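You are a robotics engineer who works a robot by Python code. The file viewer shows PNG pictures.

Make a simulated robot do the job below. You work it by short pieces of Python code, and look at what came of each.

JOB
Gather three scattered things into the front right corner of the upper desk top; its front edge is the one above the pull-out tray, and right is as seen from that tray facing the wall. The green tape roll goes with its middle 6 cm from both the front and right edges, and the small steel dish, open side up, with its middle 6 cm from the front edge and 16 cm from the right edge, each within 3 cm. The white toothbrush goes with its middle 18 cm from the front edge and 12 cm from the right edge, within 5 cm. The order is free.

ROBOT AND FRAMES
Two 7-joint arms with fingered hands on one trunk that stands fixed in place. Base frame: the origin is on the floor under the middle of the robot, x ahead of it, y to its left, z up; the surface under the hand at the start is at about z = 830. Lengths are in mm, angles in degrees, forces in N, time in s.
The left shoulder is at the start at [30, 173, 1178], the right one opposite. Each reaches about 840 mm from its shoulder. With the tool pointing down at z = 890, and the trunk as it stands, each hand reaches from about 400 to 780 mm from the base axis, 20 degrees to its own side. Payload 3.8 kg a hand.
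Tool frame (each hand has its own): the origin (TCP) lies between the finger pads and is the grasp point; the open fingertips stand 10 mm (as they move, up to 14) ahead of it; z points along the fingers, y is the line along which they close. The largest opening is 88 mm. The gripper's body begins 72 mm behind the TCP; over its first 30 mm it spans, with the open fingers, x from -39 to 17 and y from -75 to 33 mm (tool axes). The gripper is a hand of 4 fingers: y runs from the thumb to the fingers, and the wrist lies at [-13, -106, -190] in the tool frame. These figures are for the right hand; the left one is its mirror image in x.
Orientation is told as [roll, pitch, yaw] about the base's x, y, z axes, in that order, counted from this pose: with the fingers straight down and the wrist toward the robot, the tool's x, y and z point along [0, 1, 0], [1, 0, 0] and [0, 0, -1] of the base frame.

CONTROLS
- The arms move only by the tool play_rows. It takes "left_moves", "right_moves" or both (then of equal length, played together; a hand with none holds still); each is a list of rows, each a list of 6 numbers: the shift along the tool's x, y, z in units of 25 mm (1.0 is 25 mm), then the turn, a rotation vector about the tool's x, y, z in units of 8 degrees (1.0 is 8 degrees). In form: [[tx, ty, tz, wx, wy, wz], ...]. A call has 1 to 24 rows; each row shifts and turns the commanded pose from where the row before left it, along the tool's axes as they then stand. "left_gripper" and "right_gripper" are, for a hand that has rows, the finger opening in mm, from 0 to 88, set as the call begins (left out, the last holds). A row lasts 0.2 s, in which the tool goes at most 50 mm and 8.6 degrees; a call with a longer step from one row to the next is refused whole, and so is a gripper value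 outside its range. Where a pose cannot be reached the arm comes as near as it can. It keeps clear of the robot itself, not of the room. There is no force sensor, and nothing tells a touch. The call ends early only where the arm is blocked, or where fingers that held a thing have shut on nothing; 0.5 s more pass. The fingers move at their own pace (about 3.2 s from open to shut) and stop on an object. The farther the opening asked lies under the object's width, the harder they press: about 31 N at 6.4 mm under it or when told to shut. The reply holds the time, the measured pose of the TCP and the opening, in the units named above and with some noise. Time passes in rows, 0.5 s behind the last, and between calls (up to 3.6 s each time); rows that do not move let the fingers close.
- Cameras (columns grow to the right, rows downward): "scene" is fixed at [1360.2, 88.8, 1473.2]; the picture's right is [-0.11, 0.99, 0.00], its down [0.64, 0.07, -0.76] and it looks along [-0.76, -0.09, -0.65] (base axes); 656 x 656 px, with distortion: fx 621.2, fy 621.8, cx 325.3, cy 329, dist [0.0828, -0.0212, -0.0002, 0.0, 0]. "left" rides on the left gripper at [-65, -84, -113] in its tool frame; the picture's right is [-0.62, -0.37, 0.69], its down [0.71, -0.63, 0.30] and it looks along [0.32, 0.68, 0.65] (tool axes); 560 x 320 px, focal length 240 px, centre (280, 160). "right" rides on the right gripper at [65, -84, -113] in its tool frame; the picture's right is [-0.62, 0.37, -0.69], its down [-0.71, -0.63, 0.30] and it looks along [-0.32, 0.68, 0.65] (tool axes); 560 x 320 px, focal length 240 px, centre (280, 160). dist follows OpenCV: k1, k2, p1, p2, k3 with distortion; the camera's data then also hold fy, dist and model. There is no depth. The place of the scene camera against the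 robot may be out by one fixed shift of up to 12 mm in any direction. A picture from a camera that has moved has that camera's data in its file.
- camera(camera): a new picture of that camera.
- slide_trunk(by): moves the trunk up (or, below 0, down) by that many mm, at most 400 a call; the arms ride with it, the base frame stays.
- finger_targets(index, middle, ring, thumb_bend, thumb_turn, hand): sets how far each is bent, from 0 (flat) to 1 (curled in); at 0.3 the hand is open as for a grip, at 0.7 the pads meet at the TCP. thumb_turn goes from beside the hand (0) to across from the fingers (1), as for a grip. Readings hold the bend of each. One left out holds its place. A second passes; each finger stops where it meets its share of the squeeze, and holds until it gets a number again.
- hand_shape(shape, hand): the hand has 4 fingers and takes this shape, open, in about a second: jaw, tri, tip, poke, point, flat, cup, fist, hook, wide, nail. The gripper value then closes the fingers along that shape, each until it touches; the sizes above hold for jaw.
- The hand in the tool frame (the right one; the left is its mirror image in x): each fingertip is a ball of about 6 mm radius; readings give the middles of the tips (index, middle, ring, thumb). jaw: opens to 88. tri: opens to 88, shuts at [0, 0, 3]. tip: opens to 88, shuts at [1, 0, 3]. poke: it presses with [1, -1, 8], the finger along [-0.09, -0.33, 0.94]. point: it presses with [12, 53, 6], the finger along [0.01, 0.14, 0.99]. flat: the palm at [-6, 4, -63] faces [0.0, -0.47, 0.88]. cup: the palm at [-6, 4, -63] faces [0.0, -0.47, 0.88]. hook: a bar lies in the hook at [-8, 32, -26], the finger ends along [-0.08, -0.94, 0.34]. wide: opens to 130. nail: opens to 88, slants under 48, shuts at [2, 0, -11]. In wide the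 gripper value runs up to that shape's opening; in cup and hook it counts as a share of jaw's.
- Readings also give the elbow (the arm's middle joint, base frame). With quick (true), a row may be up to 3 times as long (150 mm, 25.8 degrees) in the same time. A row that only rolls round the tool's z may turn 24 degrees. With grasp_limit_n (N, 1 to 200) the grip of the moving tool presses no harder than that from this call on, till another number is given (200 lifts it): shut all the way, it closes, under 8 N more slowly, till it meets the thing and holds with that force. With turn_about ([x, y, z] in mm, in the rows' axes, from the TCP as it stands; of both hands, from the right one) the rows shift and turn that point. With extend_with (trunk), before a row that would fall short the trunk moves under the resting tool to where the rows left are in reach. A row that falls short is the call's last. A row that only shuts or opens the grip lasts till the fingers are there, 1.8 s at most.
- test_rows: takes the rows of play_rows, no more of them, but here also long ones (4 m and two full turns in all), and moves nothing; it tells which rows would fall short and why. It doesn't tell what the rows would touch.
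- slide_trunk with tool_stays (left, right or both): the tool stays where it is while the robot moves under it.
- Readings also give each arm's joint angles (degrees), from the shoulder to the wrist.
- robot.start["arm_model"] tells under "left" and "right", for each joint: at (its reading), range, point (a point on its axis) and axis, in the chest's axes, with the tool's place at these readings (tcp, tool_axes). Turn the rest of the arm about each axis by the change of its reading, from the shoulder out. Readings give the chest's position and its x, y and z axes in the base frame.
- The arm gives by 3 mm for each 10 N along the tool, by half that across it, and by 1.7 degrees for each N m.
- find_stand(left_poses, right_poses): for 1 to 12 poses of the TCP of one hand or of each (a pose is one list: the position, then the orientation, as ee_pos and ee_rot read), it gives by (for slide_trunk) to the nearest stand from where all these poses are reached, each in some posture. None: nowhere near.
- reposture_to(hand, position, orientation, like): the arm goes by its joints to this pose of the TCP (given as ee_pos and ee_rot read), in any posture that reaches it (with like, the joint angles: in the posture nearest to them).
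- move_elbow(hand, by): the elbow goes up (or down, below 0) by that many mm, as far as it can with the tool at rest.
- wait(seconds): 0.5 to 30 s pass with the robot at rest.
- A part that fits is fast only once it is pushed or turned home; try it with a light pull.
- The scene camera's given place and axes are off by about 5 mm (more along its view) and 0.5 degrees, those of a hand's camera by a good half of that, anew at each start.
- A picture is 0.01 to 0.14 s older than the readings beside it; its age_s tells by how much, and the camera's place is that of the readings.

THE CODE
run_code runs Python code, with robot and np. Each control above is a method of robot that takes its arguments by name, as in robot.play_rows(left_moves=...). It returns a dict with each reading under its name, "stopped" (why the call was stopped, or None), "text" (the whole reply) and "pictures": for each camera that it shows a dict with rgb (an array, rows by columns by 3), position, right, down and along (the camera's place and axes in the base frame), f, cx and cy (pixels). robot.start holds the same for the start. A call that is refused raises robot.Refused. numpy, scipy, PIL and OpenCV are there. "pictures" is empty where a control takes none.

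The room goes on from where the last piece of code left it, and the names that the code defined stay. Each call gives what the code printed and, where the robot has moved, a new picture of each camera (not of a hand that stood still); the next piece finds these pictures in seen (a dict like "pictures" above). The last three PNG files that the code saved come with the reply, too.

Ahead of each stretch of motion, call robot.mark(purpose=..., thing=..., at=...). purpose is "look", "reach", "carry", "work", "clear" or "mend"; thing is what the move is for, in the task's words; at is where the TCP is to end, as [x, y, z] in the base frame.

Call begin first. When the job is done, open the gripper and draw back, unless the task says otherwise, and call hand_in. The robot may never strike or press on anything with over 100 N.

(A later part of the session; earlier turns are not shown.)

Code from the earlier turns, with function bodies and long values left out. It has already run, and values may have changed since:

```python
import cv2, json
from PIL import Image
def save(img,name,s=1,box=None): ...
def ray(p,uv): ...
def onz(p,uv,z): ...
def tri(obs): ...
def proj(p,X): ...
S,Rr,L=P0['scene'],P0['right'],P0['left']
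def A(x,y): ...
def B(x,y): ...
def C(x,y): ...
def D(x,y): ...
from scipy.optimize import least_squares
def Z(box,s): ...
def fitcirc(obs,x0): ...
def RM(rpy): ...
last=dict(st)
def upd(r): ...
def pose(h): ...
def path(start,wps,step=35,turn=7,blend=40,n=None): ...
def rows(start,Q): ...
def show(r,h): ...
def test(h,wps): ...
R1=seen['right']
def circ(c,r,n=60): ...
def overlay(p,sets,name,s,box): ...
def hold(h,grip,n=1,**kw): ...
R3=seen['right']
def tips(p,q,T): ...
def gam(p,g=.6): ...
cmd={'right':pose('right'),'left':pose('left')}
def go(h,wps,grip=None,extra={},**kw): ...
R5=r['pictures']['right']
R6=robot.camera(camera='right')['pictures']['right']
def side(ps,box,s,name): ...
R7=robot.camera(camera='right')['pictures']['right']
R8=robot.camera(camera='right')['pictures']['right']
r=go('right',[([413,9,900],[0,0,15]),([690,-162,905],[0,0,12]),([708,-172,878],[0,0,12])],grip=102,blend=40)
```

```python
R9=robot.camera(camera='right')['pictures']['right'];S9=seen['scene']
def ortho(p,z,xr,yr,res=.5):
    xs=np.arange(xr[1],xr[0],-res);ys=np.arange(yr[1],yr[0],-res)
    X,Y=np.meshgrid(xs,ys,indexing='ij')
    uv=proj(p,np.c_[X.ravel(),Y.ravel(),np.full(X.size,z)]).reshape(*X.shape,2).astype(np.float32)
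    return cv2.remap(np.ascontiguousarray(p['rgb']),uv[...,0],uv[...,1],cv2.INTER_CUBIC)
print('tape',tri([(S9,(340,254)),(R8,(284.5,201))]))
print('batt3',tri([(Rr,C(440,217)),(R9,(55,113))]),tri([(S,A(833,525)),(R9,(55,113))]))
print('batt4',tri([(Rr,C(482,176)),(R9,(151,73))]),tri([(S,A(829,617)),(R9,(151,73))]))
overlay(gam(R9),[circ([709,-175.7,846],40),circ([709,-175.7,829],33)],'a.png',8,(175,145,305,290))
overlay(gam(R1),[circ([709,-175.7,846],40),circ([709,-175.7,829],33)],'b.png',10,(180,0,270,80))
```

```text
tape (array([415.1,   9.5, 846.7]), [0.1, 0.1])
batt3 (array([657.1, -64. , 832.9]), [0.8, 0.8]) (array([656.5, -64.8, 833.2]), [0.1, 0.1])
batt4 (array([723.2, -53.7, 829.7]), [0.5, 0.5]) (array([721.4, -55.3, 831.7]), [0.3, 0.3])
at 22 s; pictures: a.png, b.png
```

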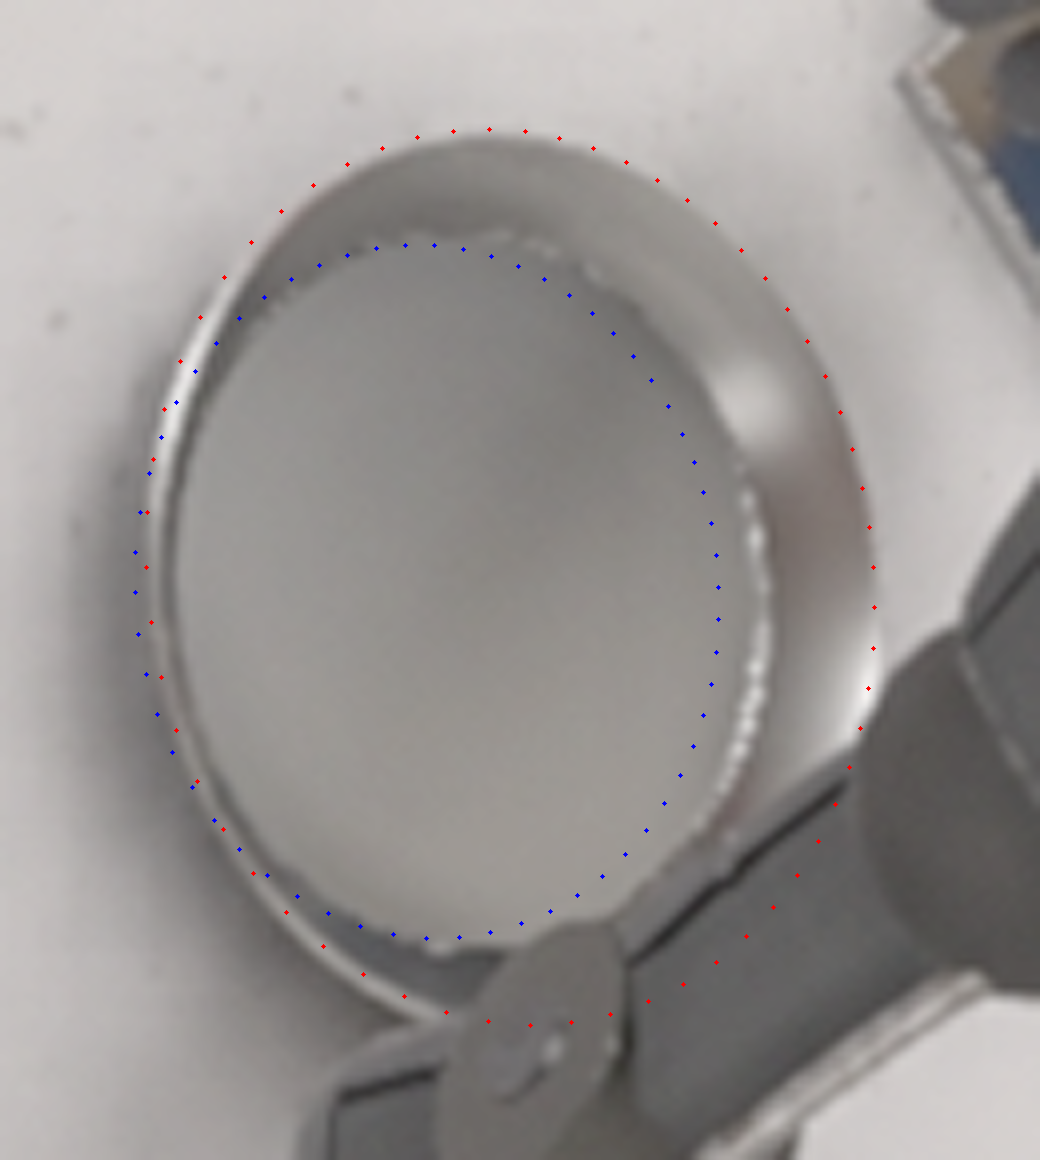

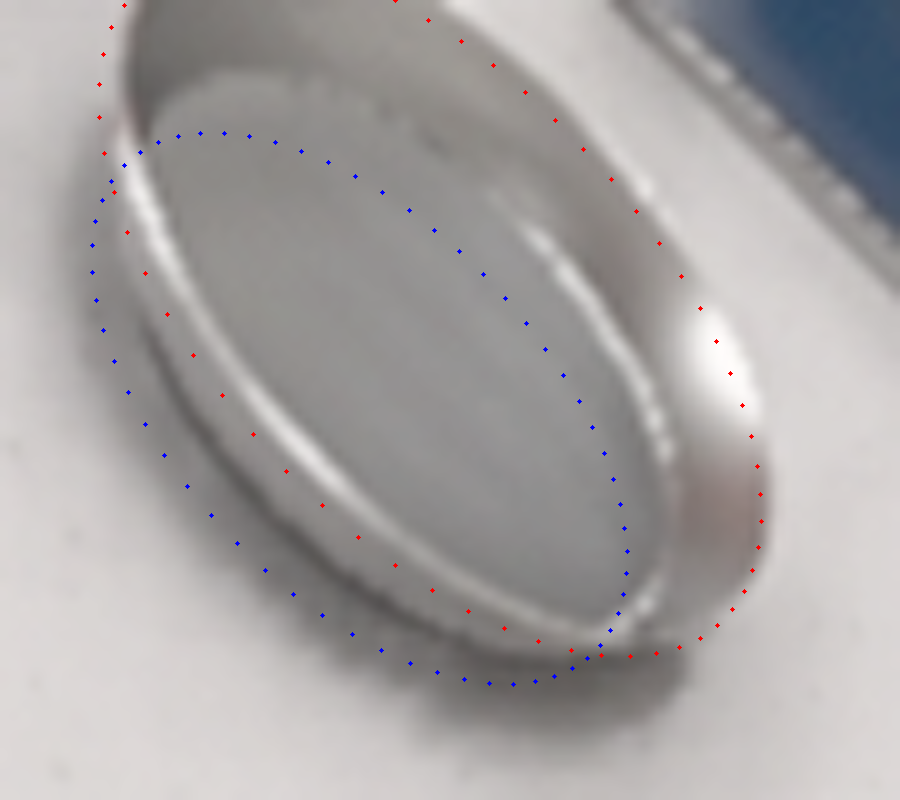

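```python
s=cmd['right'];t=robot.test_rows(right_moves=rows(s,[np.r_[710,-173,838,0,0,12]]));print(t['text'])
if 'every row is in reach' in t['text']:
    robot.mark(purpose='reach',thing='small steel dish',at=[710,-173,838])
    r=go('right',[([710,-173,838],[0,0,12])],step=18)
    R10=robot.camera(camera='right')['pictures']['right']
    r=hold('right',0,grasp_limit_n=15)
    R11=robot.camera(camera='right')['pictures']['right']
    side([R10,R11],(190,110,370,310),5,'a.png')
    save(gam(robot.camera(camera='scene')['pictures']['scene'])['rgb'],'b.png',8,(140,300,250,400))
```

```text
every row is in reach
right fingertips at the last pose, as now bent (base frame): [[762.0, -156.0, 841.0], [766.0, -170.0, 839.0], [770.0, -183.0, 843.0], [653.0, -185.0, 841.0]]
stopped None t 23.5 {'right_ee_pos': [709.2, -173.9, 837.9], 'right_ee_rot': [-0.1, 0.1, 12.0], 'right_finger_gap': 102.5, 'right_shape': 'wide', 'right_bend': [0.26, 0.26, 0.24, 0.06, 0.98], 'right_fingertips': [[4.8, 56.1, -2.2], [-9.2, 56.5, 0.4], [-23.2, 58.1, -4.3], [-0.1, -57.1, -2.5]], 'right_joint angles': [-6.0, 85.2, -39.2, 46.4, -116.6, -23.9, 122.4], 'right_elbow': [353.5, -163.4, 1180.8], "right joints allow a turn about the tool's z of": [30.0, -20.0], 'chest position': [0.4, 0.3, 1176.9]}
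stopped None t 26.8 {'right_ee_pos': [708.8, -173.0, 838.9], 'right_ee_rot': [0.0, -0.2, 12.1], 'right_finger_gap': 74.8, 'right_shape': 'wide', 'right_bend': [0.35, 0.43, 0.44, 0.33, 0.98], 'right_fingertips': [[4.9, 43.1, 3.5], [-9.5, 36.2, 2.6], [-23.5, 35.4, 0.7], [-0.1, -45.8, 3.4]], 'right_joint angles': [-6.1, 85.0, -39.0, 46.6, -116.5, -23.7, 122.1], 'right_elbow': [355.3, -164.8, 1182.5], "right joints allow a turn about the tool's z of": [30.0, -20.0], 'chest position': [-0.2, 0.4, 1176.9]}
at 27 s; pictures: scene, right, a.png, b.png
```

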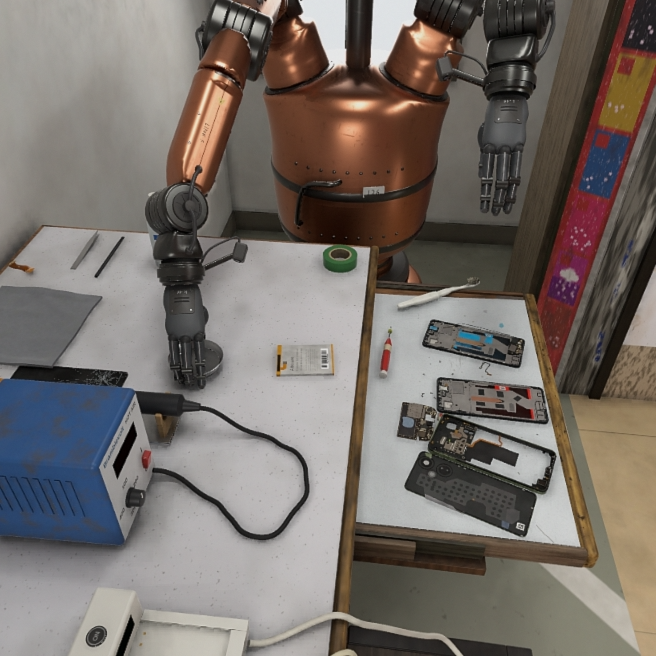

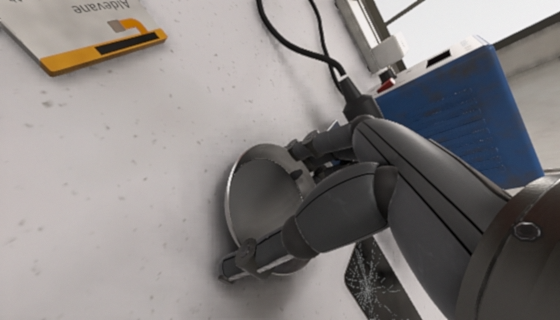

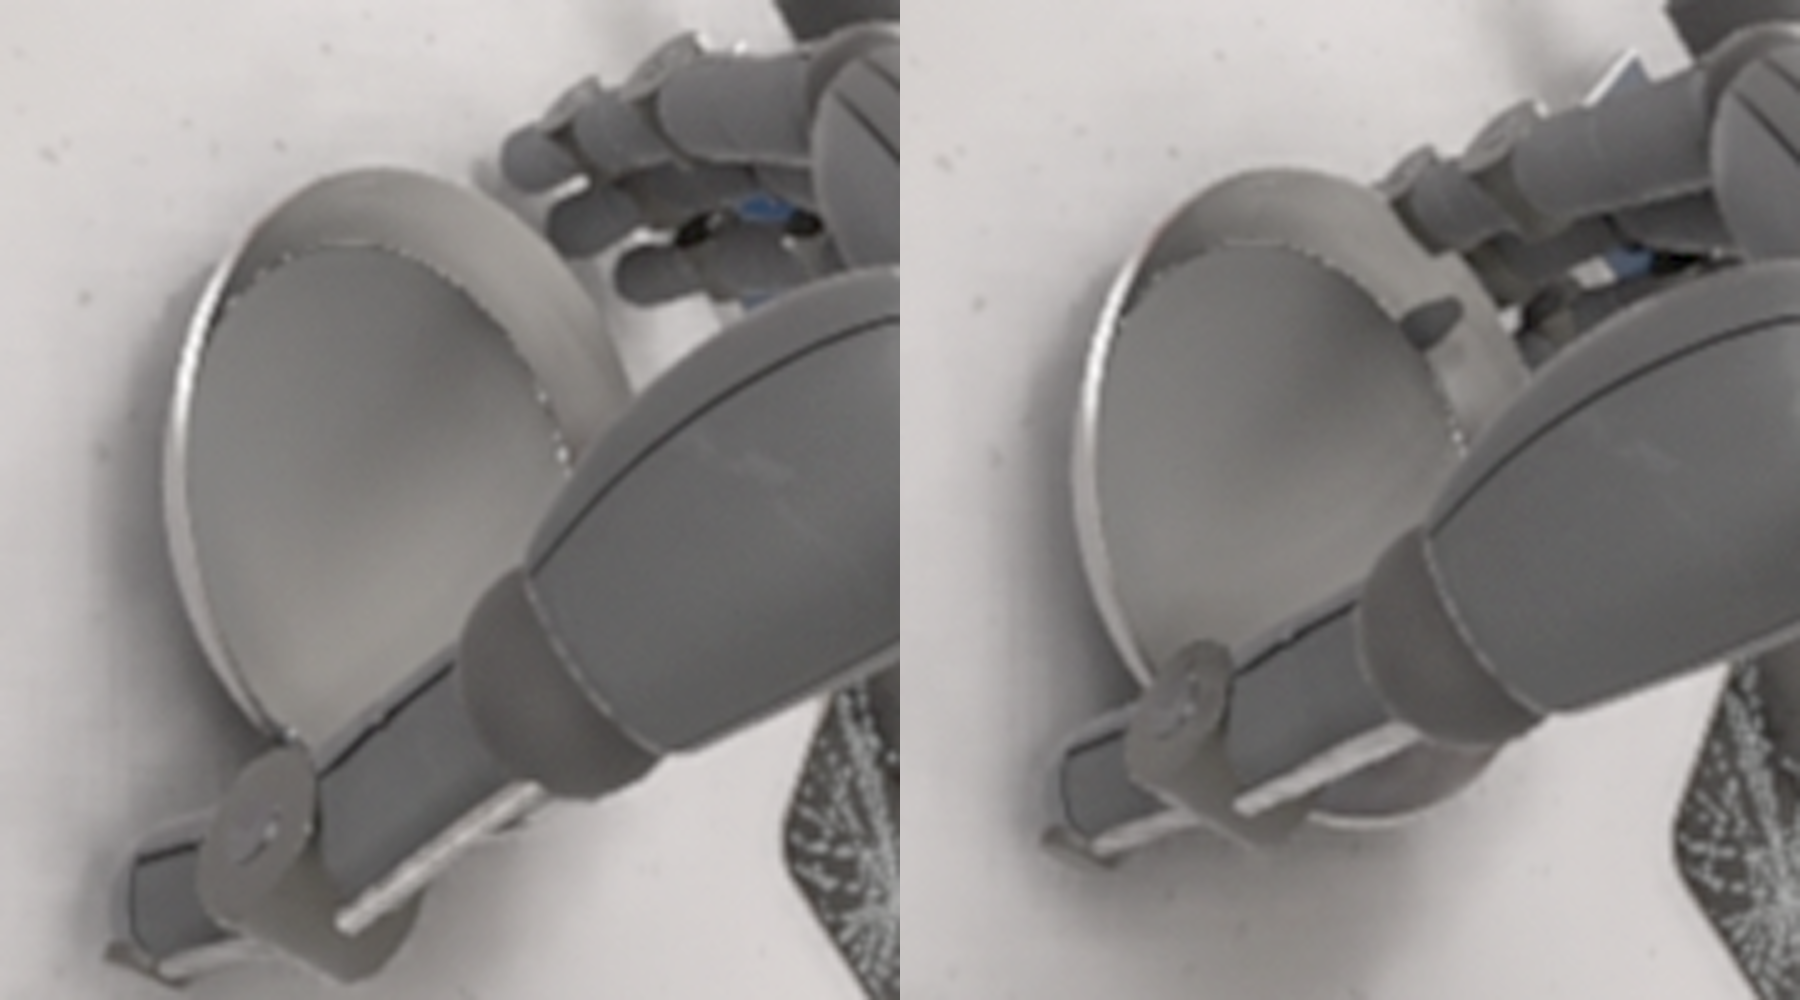

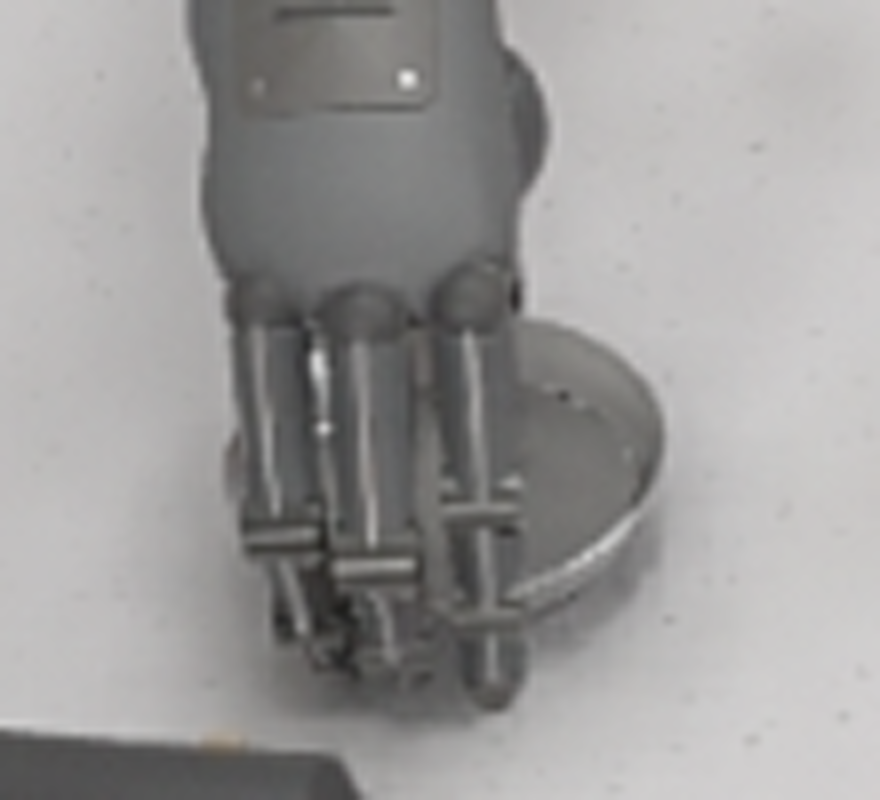

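```python
robot.mark(purpose='carry',thing='small steel dish',at=[516,13,839])
r=go('right',[([708,-172,858],[0,0,12])],step=8)
R12=robot.camera(camera='right')['pictures']['right']
side([R11,R12],(190,110,370,310),5,'a.png')
save(gam(robot.camera(camera='scene')['pictures']['scene'])['rgb'],'b.png',8,(140,300,250,400))
```

```text
stopped stopped in row 6 (right hand): the held thing left the tool; the commanded pose is now the measured one t 28.6 {'right_ee_pos': [705.8, -172.5, 856.9], 'right_ee_rot': [0.0, 0.0, 12.1], 'right_finger_gap': 57.6, 'right_shape': 'wide', 'right_bend': [0.44, 0.55, 0.52, 0.41, 1.0], 'right_fingertips': [[4.7, 34.0, 4.7], [-8.4, 21.8, 3.0], [-23.1, 26.0, 0.1], [0.4, -33.1, 4.4]], 'right_joint angles': [-7.8, 81.8, -39.0, 50.7, -116.1, -23.7, 120.9], 'right_elbow': [353.1, -158.8, 1202.6], "right joints allow a turn about the tool's z of": [30.0, -30.0], 'chest position': [0.4, 0.4, 1176.9]}
at 29 s; pictures: scene, right, a.png, b.png
```

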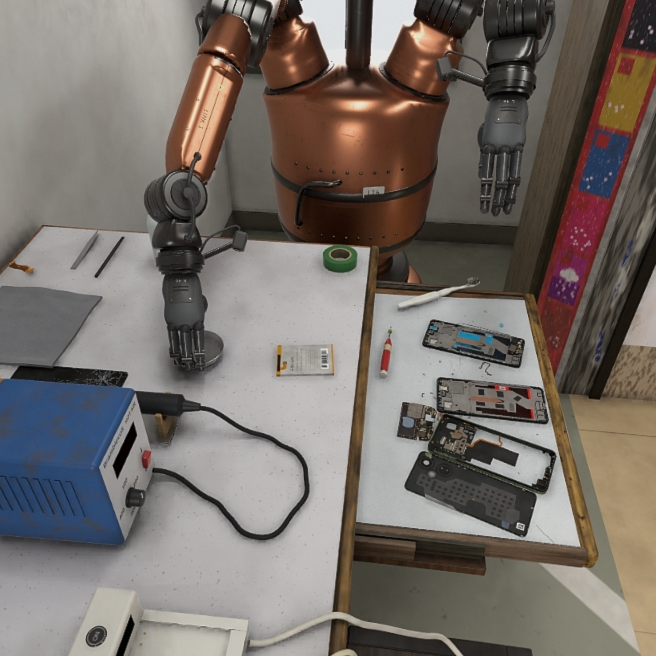

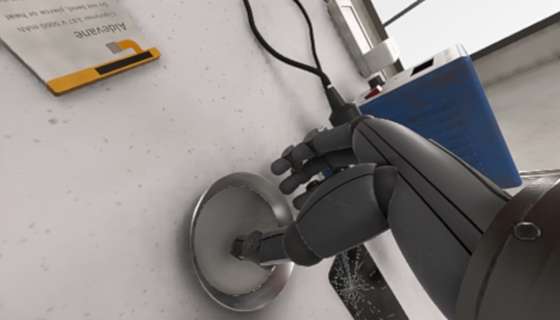

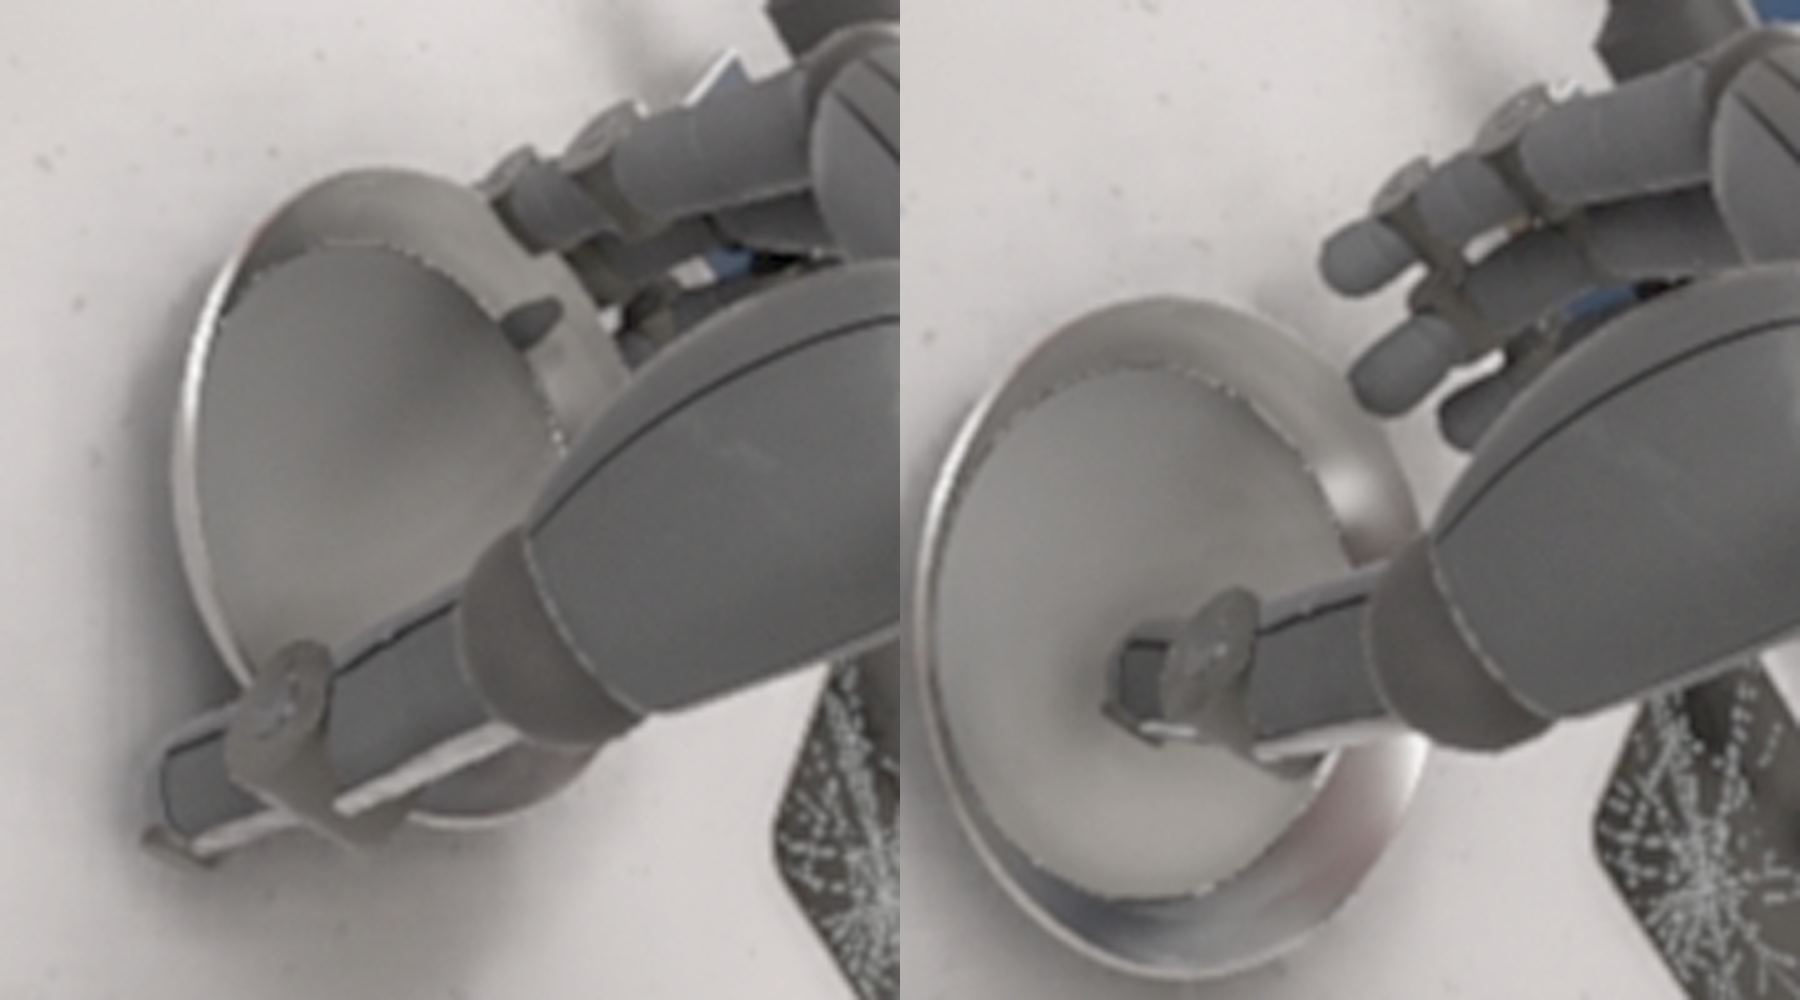

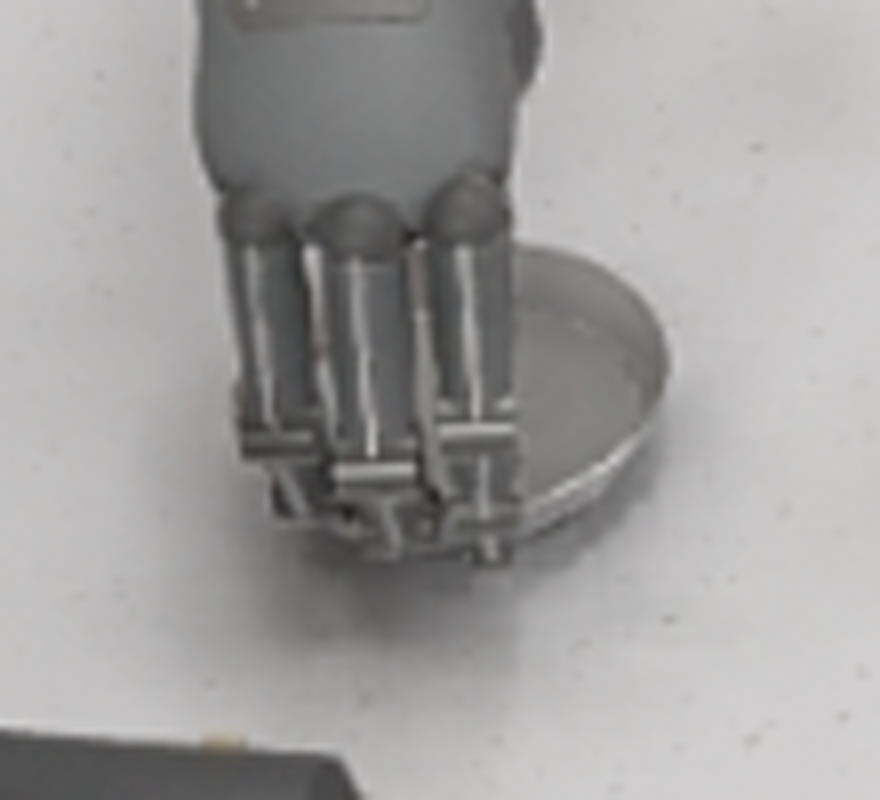

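```python
p,q=pose('right');Rm=RM(q)
def toolcam(P): return dict(rgb=P['rgb'],position=Rm.T@(R12['position']-p),right=Rm.T@R12['right'],down=Rm.T@R12['down'],along=Rm.T@R12['along'],f=P['f'],cx=P['cx'],cy=P['cy'])
TC=toolcam(R12);print(TC['position'])
def onx(uv,x):
    o,d=ray(TC,uv);return (o+d*(x-o[0])/d[0]).round(1)
for n,uv in dict(wide102=(241.6,275.6),open=(243.4,255.9),dish=(245.2,252),now=(252.6,240.6),tape=(251.3,241)).items(): print('thumb joint',n,onx(uv,6),onx(uv,9))
def sideview(P,x):
    ys=np.arange(-80,80,.25);zs=np.arange(-80,25,.25);Zz,Y=np.meshgrid(zs,ys,indexing='ij')
    uv=proj(TC,np.c_[np.full(Y.size,x),Y.ravel(),Zz.ravel()]).reshape(*Y.shape,2).astype(np.float32)
    im=cv2.remap(np.ascontiguousarray(gam(P)['rgb']),uv[...,0],uv[...,1],cv2.INTER_CUBIC)
    im[::80,::4]=(255,0,0);im[::4,::80]=(255,0,0);return im
Image.fromarray(np.vstack([np.hstack([sideview(R10,5),sideview(R11,5)]),np.hstack([sideview(R12,5),sideview(R3,5)])])).save('a.png')
S12=robot.camera(camera='scene')['pictures']['scene']
zz=Z((190,110),5)
ob=[(R12,zz(x-900,y)) for x,y in [(1170,295),(1040,345),(950,470),(912,620),(945,790),(1050,925),(1180,980),(1330,925),(1425,760),(1415,520),(1300,340)]]
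zs=Z((140,300),8);ob+=[(S12,zs(*u)) for u in [(520,243),(620,280),(670,360),(630,455),(530,515)]]
v,e=fitcirc(ob,[695,-178,846,40]);print(v,e)
overlay(gam(R12),[circ(v,v[3])],'b.png',5,(180,130,330,320))
save(gam(S12)['rgb'],'c.png',8,(440,90,560,225))
```

```text
[  64.801045    -83.77776893 -113.5       ]
thumb joint wide102 [  6.  -51.  -19.7] [  9.  -52.7 -24.4]
thumb joint open [  6.  -41.3 -13.3] [  9.  -43.5 -18.4]
thumb joint dish [  6.  -39.3 -13.1] [  9.  -41.5 -18.2]
thumb joint now [  6.  -33.  -14.3] [  9.  -35.6 -19.4]
thumb joint tape [  6.  -33.2 -13.3] [  9.  -35.7 -18.5]
[ 691.9 -181.1  847.5   40.2] [ 0.1 -0.5 -0.8 -0.  -0.3 -0.7  0.   0.5  0.2 -1.1  0.1  0.9  0.1  0.2
  0.6  0.6]
at 31 s; pictures: a.png, b.png, c.png
```

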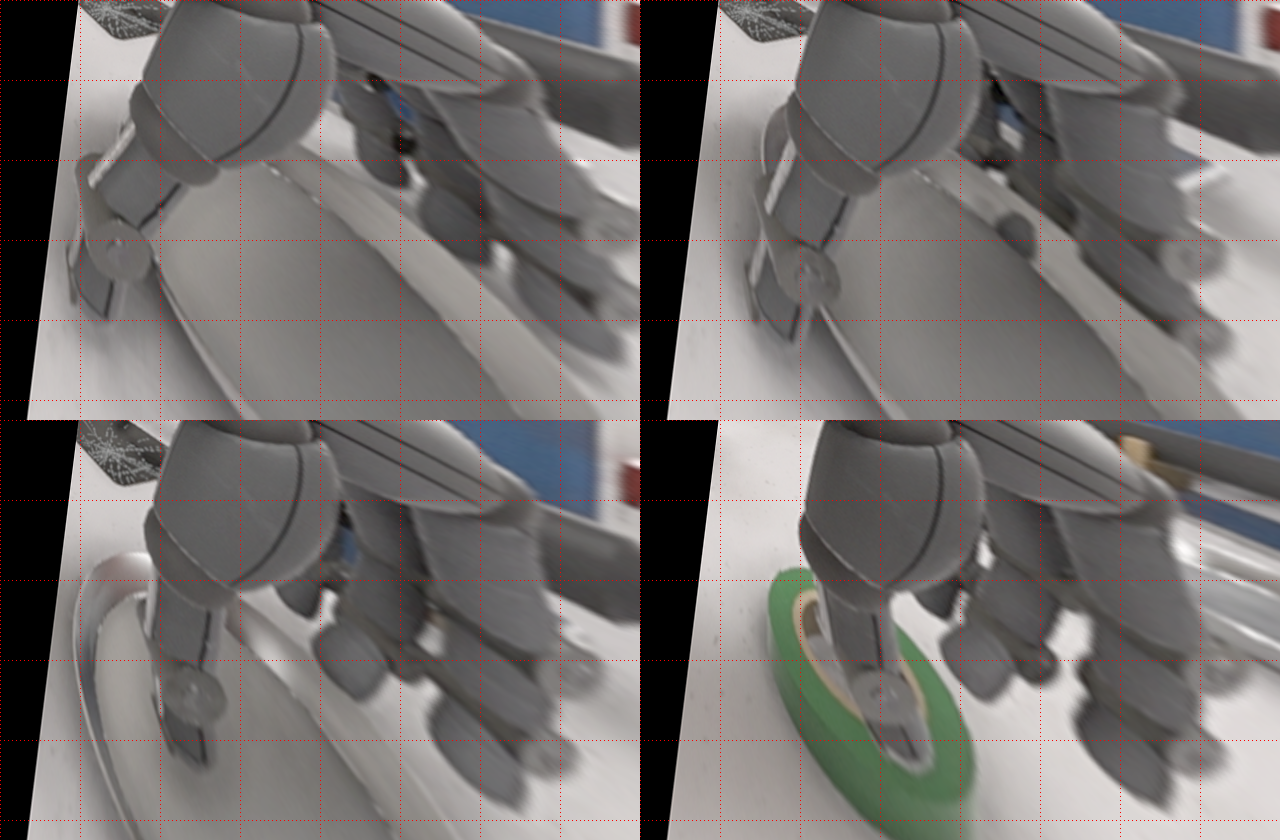

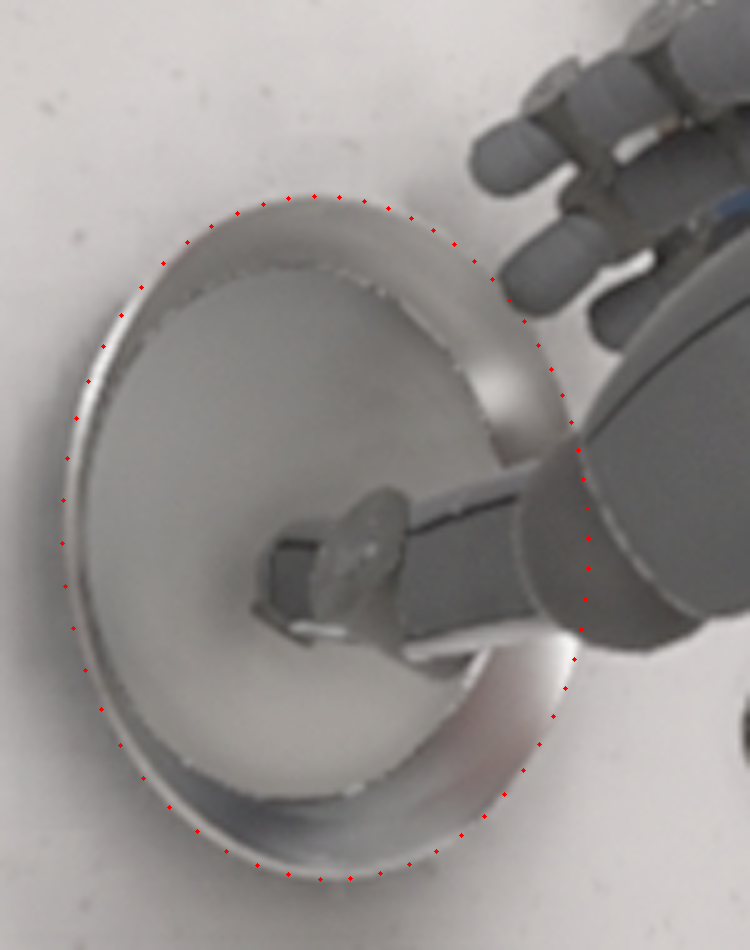

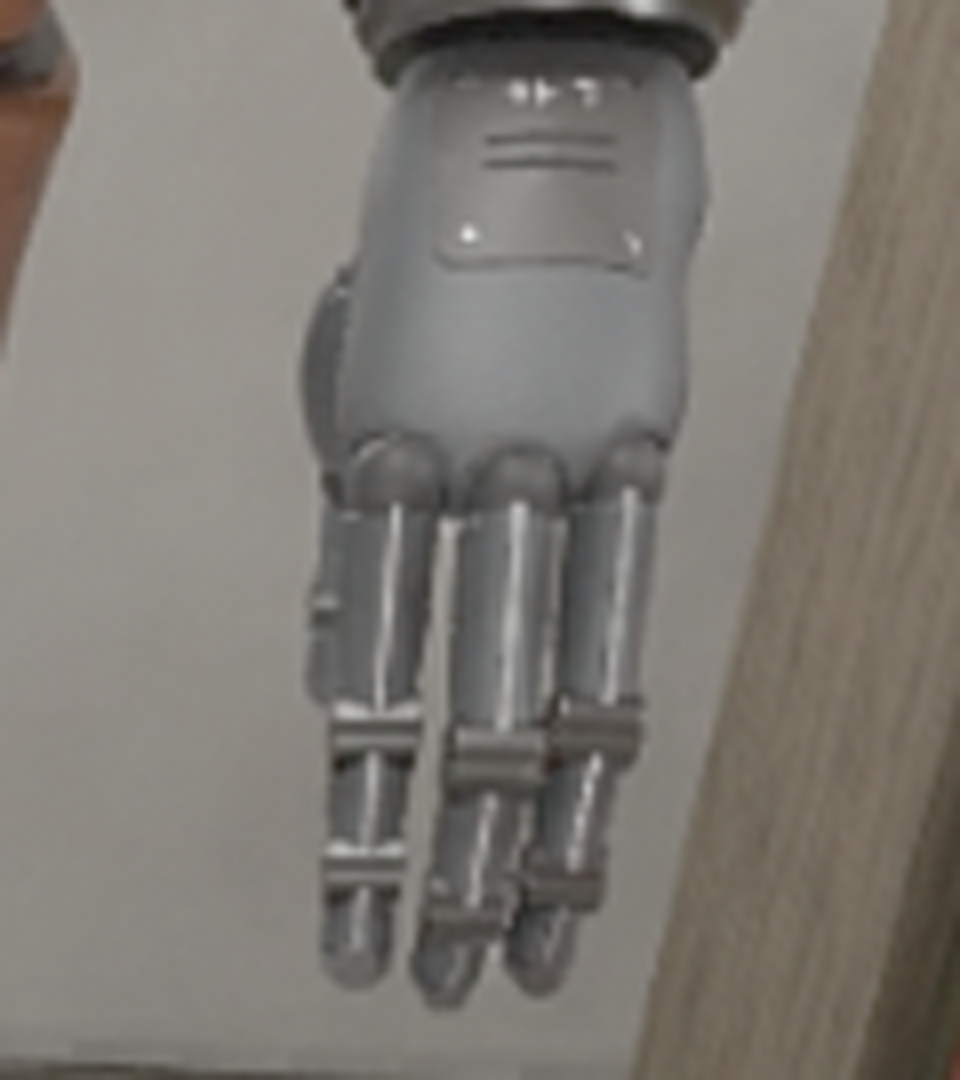

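```python
Rn=robot.camera(camera='right')['pictures']['right']
print(np.abs(Rn['rgb'][200:310,185:215].astype(float)-R12['rgb'][200:310,185:215]).mean())
Rm12=RM([0,0,12]);tg=np.array([692.5,-181,866])-Rm12@np.array([-4,13,0]);print(tg)
robot.mark(purpose='mend',thing='small steel dish',at=[float(tg[0]),float(tg[1]),840])
r=go('right',[([702,-173.5,866],[0,0,12]),(tg,[0,0,12])],grip=70,n=7,extra=dict(grasp_limit_n=10))
r=upd(robot.finger_targets(index=.19,middle=.19,ring=.2,thumb_bend=.39,thumb_turn=1,hand='right'));show(r,'right')
R13=robot.camera(camera='right')['pictures']['right']
overlay(gam(R13),[circ(v,v[3]),tips(*pose('right'),last['right_fingertips'])],'b.png',5,(180,100,350,320))
Image.fromarray(sideview(R13,5)).save('a.png')
```

```text
31.163636363636364
[ 678.95243443 -179.79026158  866.        ]
stopped None t 32.7 {'right_ee_pos': [679.8, -178.6, 865.9], 'right_ee_rot': [0.0, 0.0, 12.1], 'right_finger_gap': 69.5, 'right_shape': 'wide', 'right_bend': [0.38, 0.38, 0.38, 0.39, 0.99], 'right_fingertips': [[5.0, 39.8, 3.6], [-8.8, 40.7, 3.6], [-24.1, 41.6, -0.2], [0.9, -42.6, 2.9]], 'right_joint angles': [-7.4, 73.5, -31.0, 64.4, -111.5, -17.3, 107.0], 'right_elbow': [344.9, -172.1, 1245.3], "right joints allow a turn about the tool's z of": [30.0, -40.0], 'chest position': [0.4, 0.4, 1176.9]}
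stopped None t 33.9 {'right_ee_pos': [679.9, -178.7, 865.8], 'right_ee_rot': [0.0, 0.0, 12.1], 'right_finger_gap': 81.0, 'right_shape': 'fingers', 'right_bend': [0.27, 0.24, 0.27, 0.43, 0.98], 'right_fingertips': [[6.6, 54.9, -1.3], [-8.8, 59.8, 0.2], [-24.3, 55.1, -3.0], [0.1, -41.1, 1.6]], 'right_joint angles': [-7.4, 73.5, -31.1, 64.3, -111.5, -17.3, 107.0], 'right_elbow': [346.4, -173.4, 1243.0], 'chest position': [0.4, 0.3, 1176.9]}
at 34 s; pictures: scene, right, b.png, a.png
```

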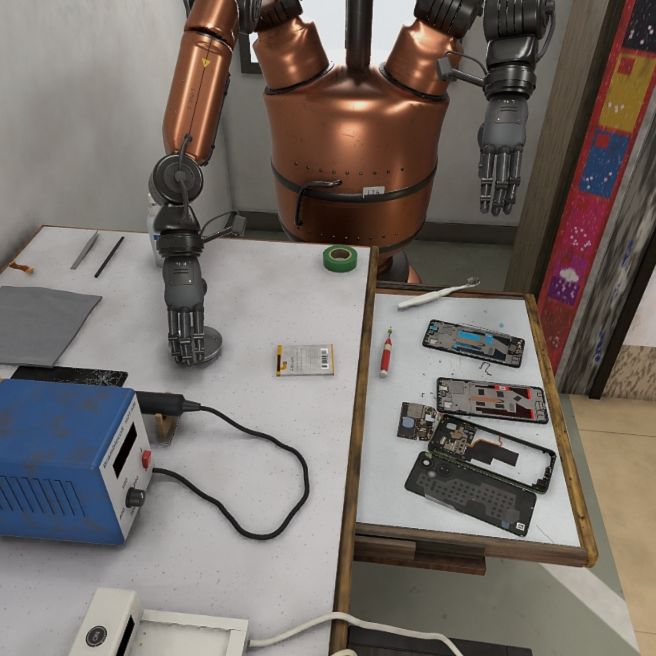

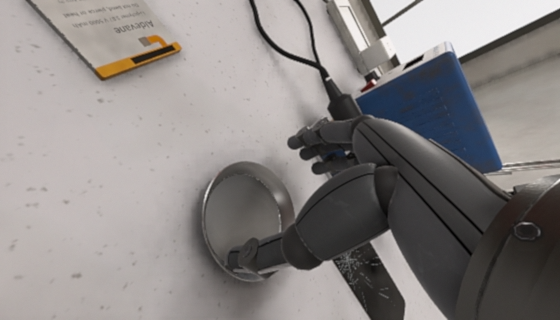

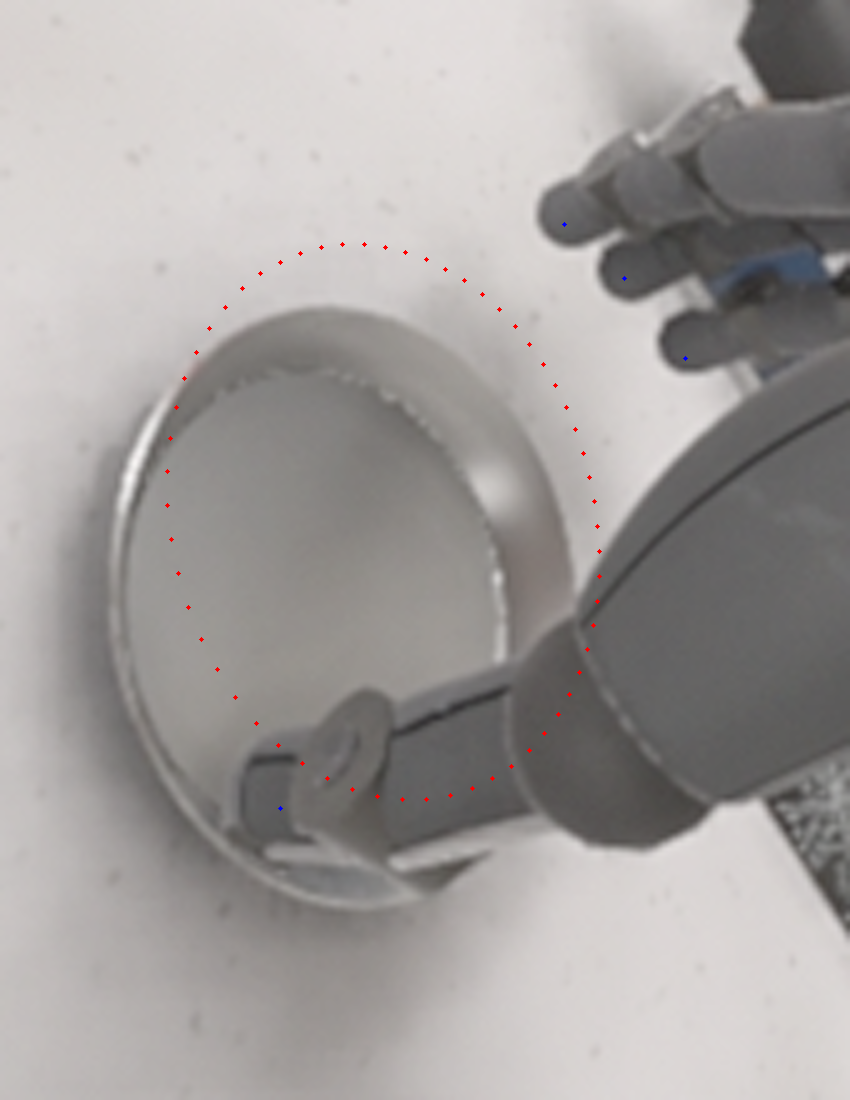

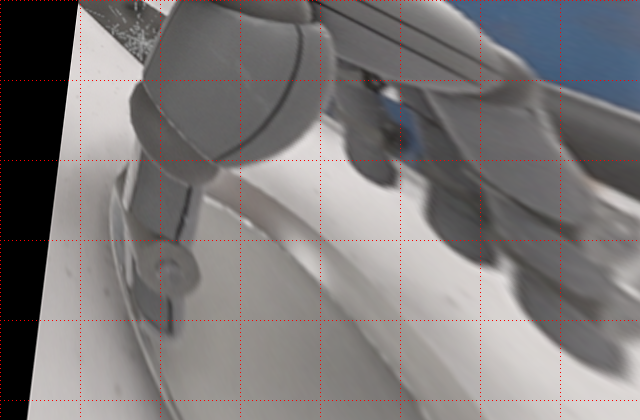

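```python
R14=robot.camera(camera='right')['pictures']['right'];S14=robot.camera(camera='scene')['pictures']['scene']
import re
def curtips(h):
    t=robot.test_rows(**{h+'_moves':[[0]*6]})['text']
    T=np.array(json.loads(re.search(r'\[\[.*\]\]',t).group(0)));p,q=pose(h);return T,((T-p)@RM(q)).round(1)
T,Tt=curtips('right');print(T,Tt)
zz=Z((180,100),5)
pts=[zz(*u) for u in [(328,306),(220,340),(150,415),(108,570),(130,720),(220,850),(360,910),(572,590),(540,470),(440,345)]]
def fitc(p,pts,z):
    X=np.array([onz(p,u,z) for u in pts]);r=least_squares(lambda v:np.linalg.norm(X[:,:2]-v[:2],axis=1)-v[2],[*X[:,:2].mean(0),40]);return r.x.round(1)
for z in(845,846.5,848):print(z,fitc(R13,pts,z))
c=fitc(R13,pts,846);dc=np.r_[c[:2],846]
overlay(gam(R14),[circ(dc,c[2]),T],'b.png',5,(180,100,350,320));overlay(gam(S14),[circ(dc,c[2]),T],'c.png',8,(140,290,250,390))
Image.fromarray(sideview(R14,5)).save('a.png')
```

```text
[[ 732. -162.  868.]
 [ 740. -176.  867.]
 [ 738. -192.  870.]
 [ 639. -188.  865.]] [[  5.4  54.4  -2.2]
 [-10.   59.3  -1.2]
 [-25.2  54.   -4.2]
 [ -0.5 -41.9   0.8]]
845 [ 680.2 -186.1   40.9]
846.5 [ 679.1 -185.5   40.4]
848 [ 678.  -184.9   40. ]
at 34 s; pictures: scene, b.png, c.png, a.png
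```

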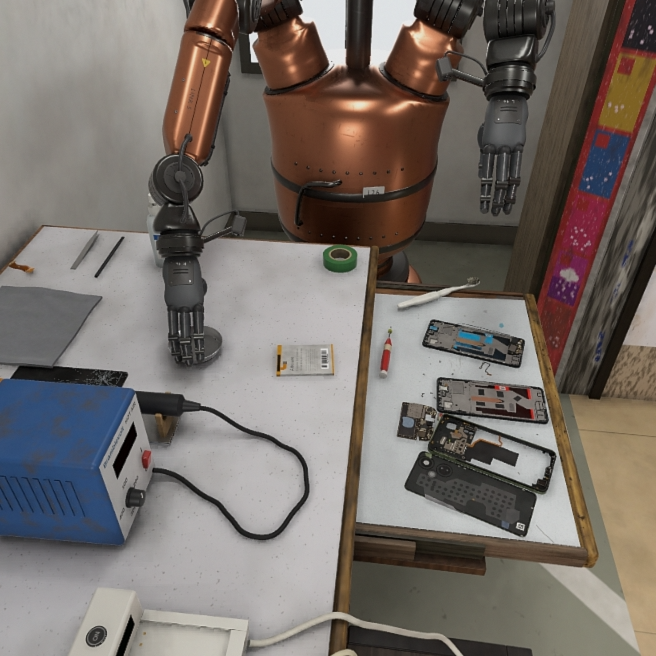

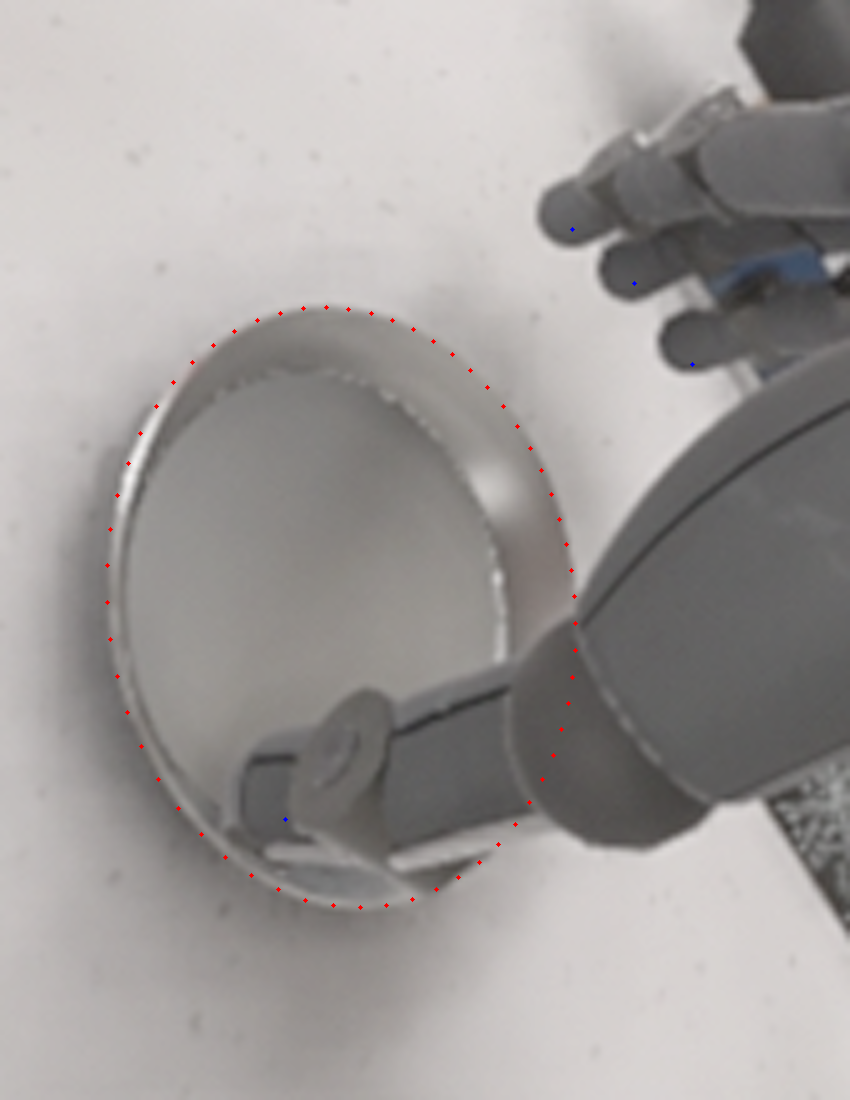

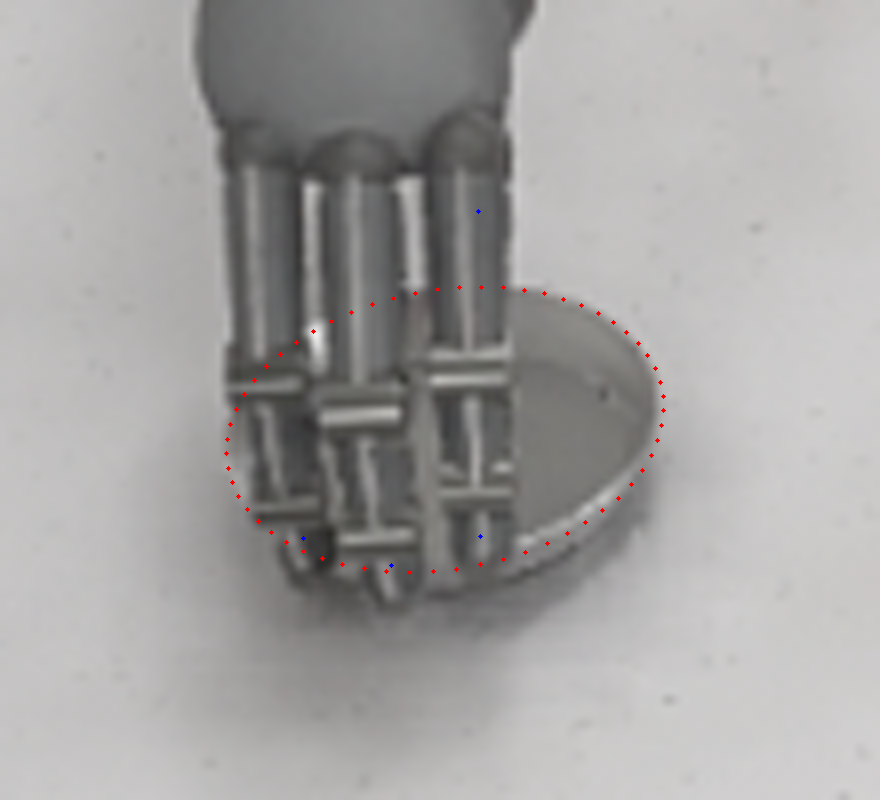

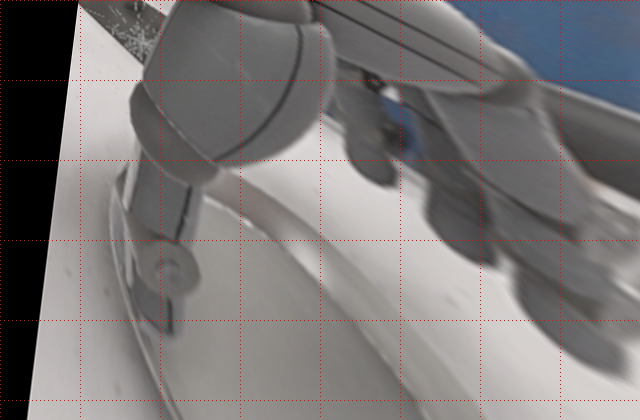

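```python
robot.mark(purpose='mend',thing='small steel dish',at=[671,-184,840])
r=go('right',[([670.6,-184,860],[0,0,12]),([670.6,-184,840],[0,0,12])],step=10,blend=6)
R15=robot.camera(camera='right')['pictures']['right']
r=upd(robot.finger_targets(index=.38,middle=.38,ring=.42,thumb_bend=.58,hand='right'));show(r,'right')
R16=robot.camera(camera='right')['pictures']['right']
side([R15,R16],(190,110,370,310),5,'a.png')
Image.fromarray(np.hstack([sideview(R15,5),sideview(R16,5)])).save('c.png')
save(gam(robot.camera(camera='scene')['pictures']['scene'])['rgb'],'b.png',8,(140,300,250,400))
```

```text
stopped None t 35.6 {'right_ee_pos': [669.3, -184.3, 840.3], 'right_ee_rot': [0.0, 0.0, 12.1], 'right_finger_gap': 94.8, 'right_shape': 'fingers', 'right_bend': [0.18, 0.19, 0.2, 0.33, 1.0], 'right_fingertips': [[7.1, 63.8, -3.9], [-9.4, 66.7, -0.2], [-23.8, 61.8, -4.9], [-1.1, -47.3, 1.7]], 'right_joint angles': [-3.6, 74.4, -25.7, 65.0, -108.4, -13.7, 99.3], 'right_elbow': [352.0, -187.8, 1232.8], "right joints allow a turn about the tool's z of": [20.0, -40.0], 'chest position': [0.4, 0.3, 1176.9]}
stopped None t 36.9 {'right_ee_pos': [671.9, -183.9, 840.8], 'right_ee_rot': [0.1, -0.2, 12.1], 'right_finger_gap': 77.0, 'right_shape': 'fingers', 'right_bend': [0.28, 0.31, 0.34, 0.36, 1.0], 'right_fingertips': [[6.5, 51.9, 1.1], [-9.3, 48.0, 5.0], [-24.1, 46.3, 0.6], [-3.9, -40.1, 3.5]], 'right_joint angles': [-3.5, 74.3, -25.6, 65.0, -108.3, -13.7, 99.0], 'right_elbow': [347.3, -191.4, 1232.7], 'chest position': [0.3, 0.4, 1176.9]}
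at 37 s; pictures: scene, right, a.png, c.png, b.png
```

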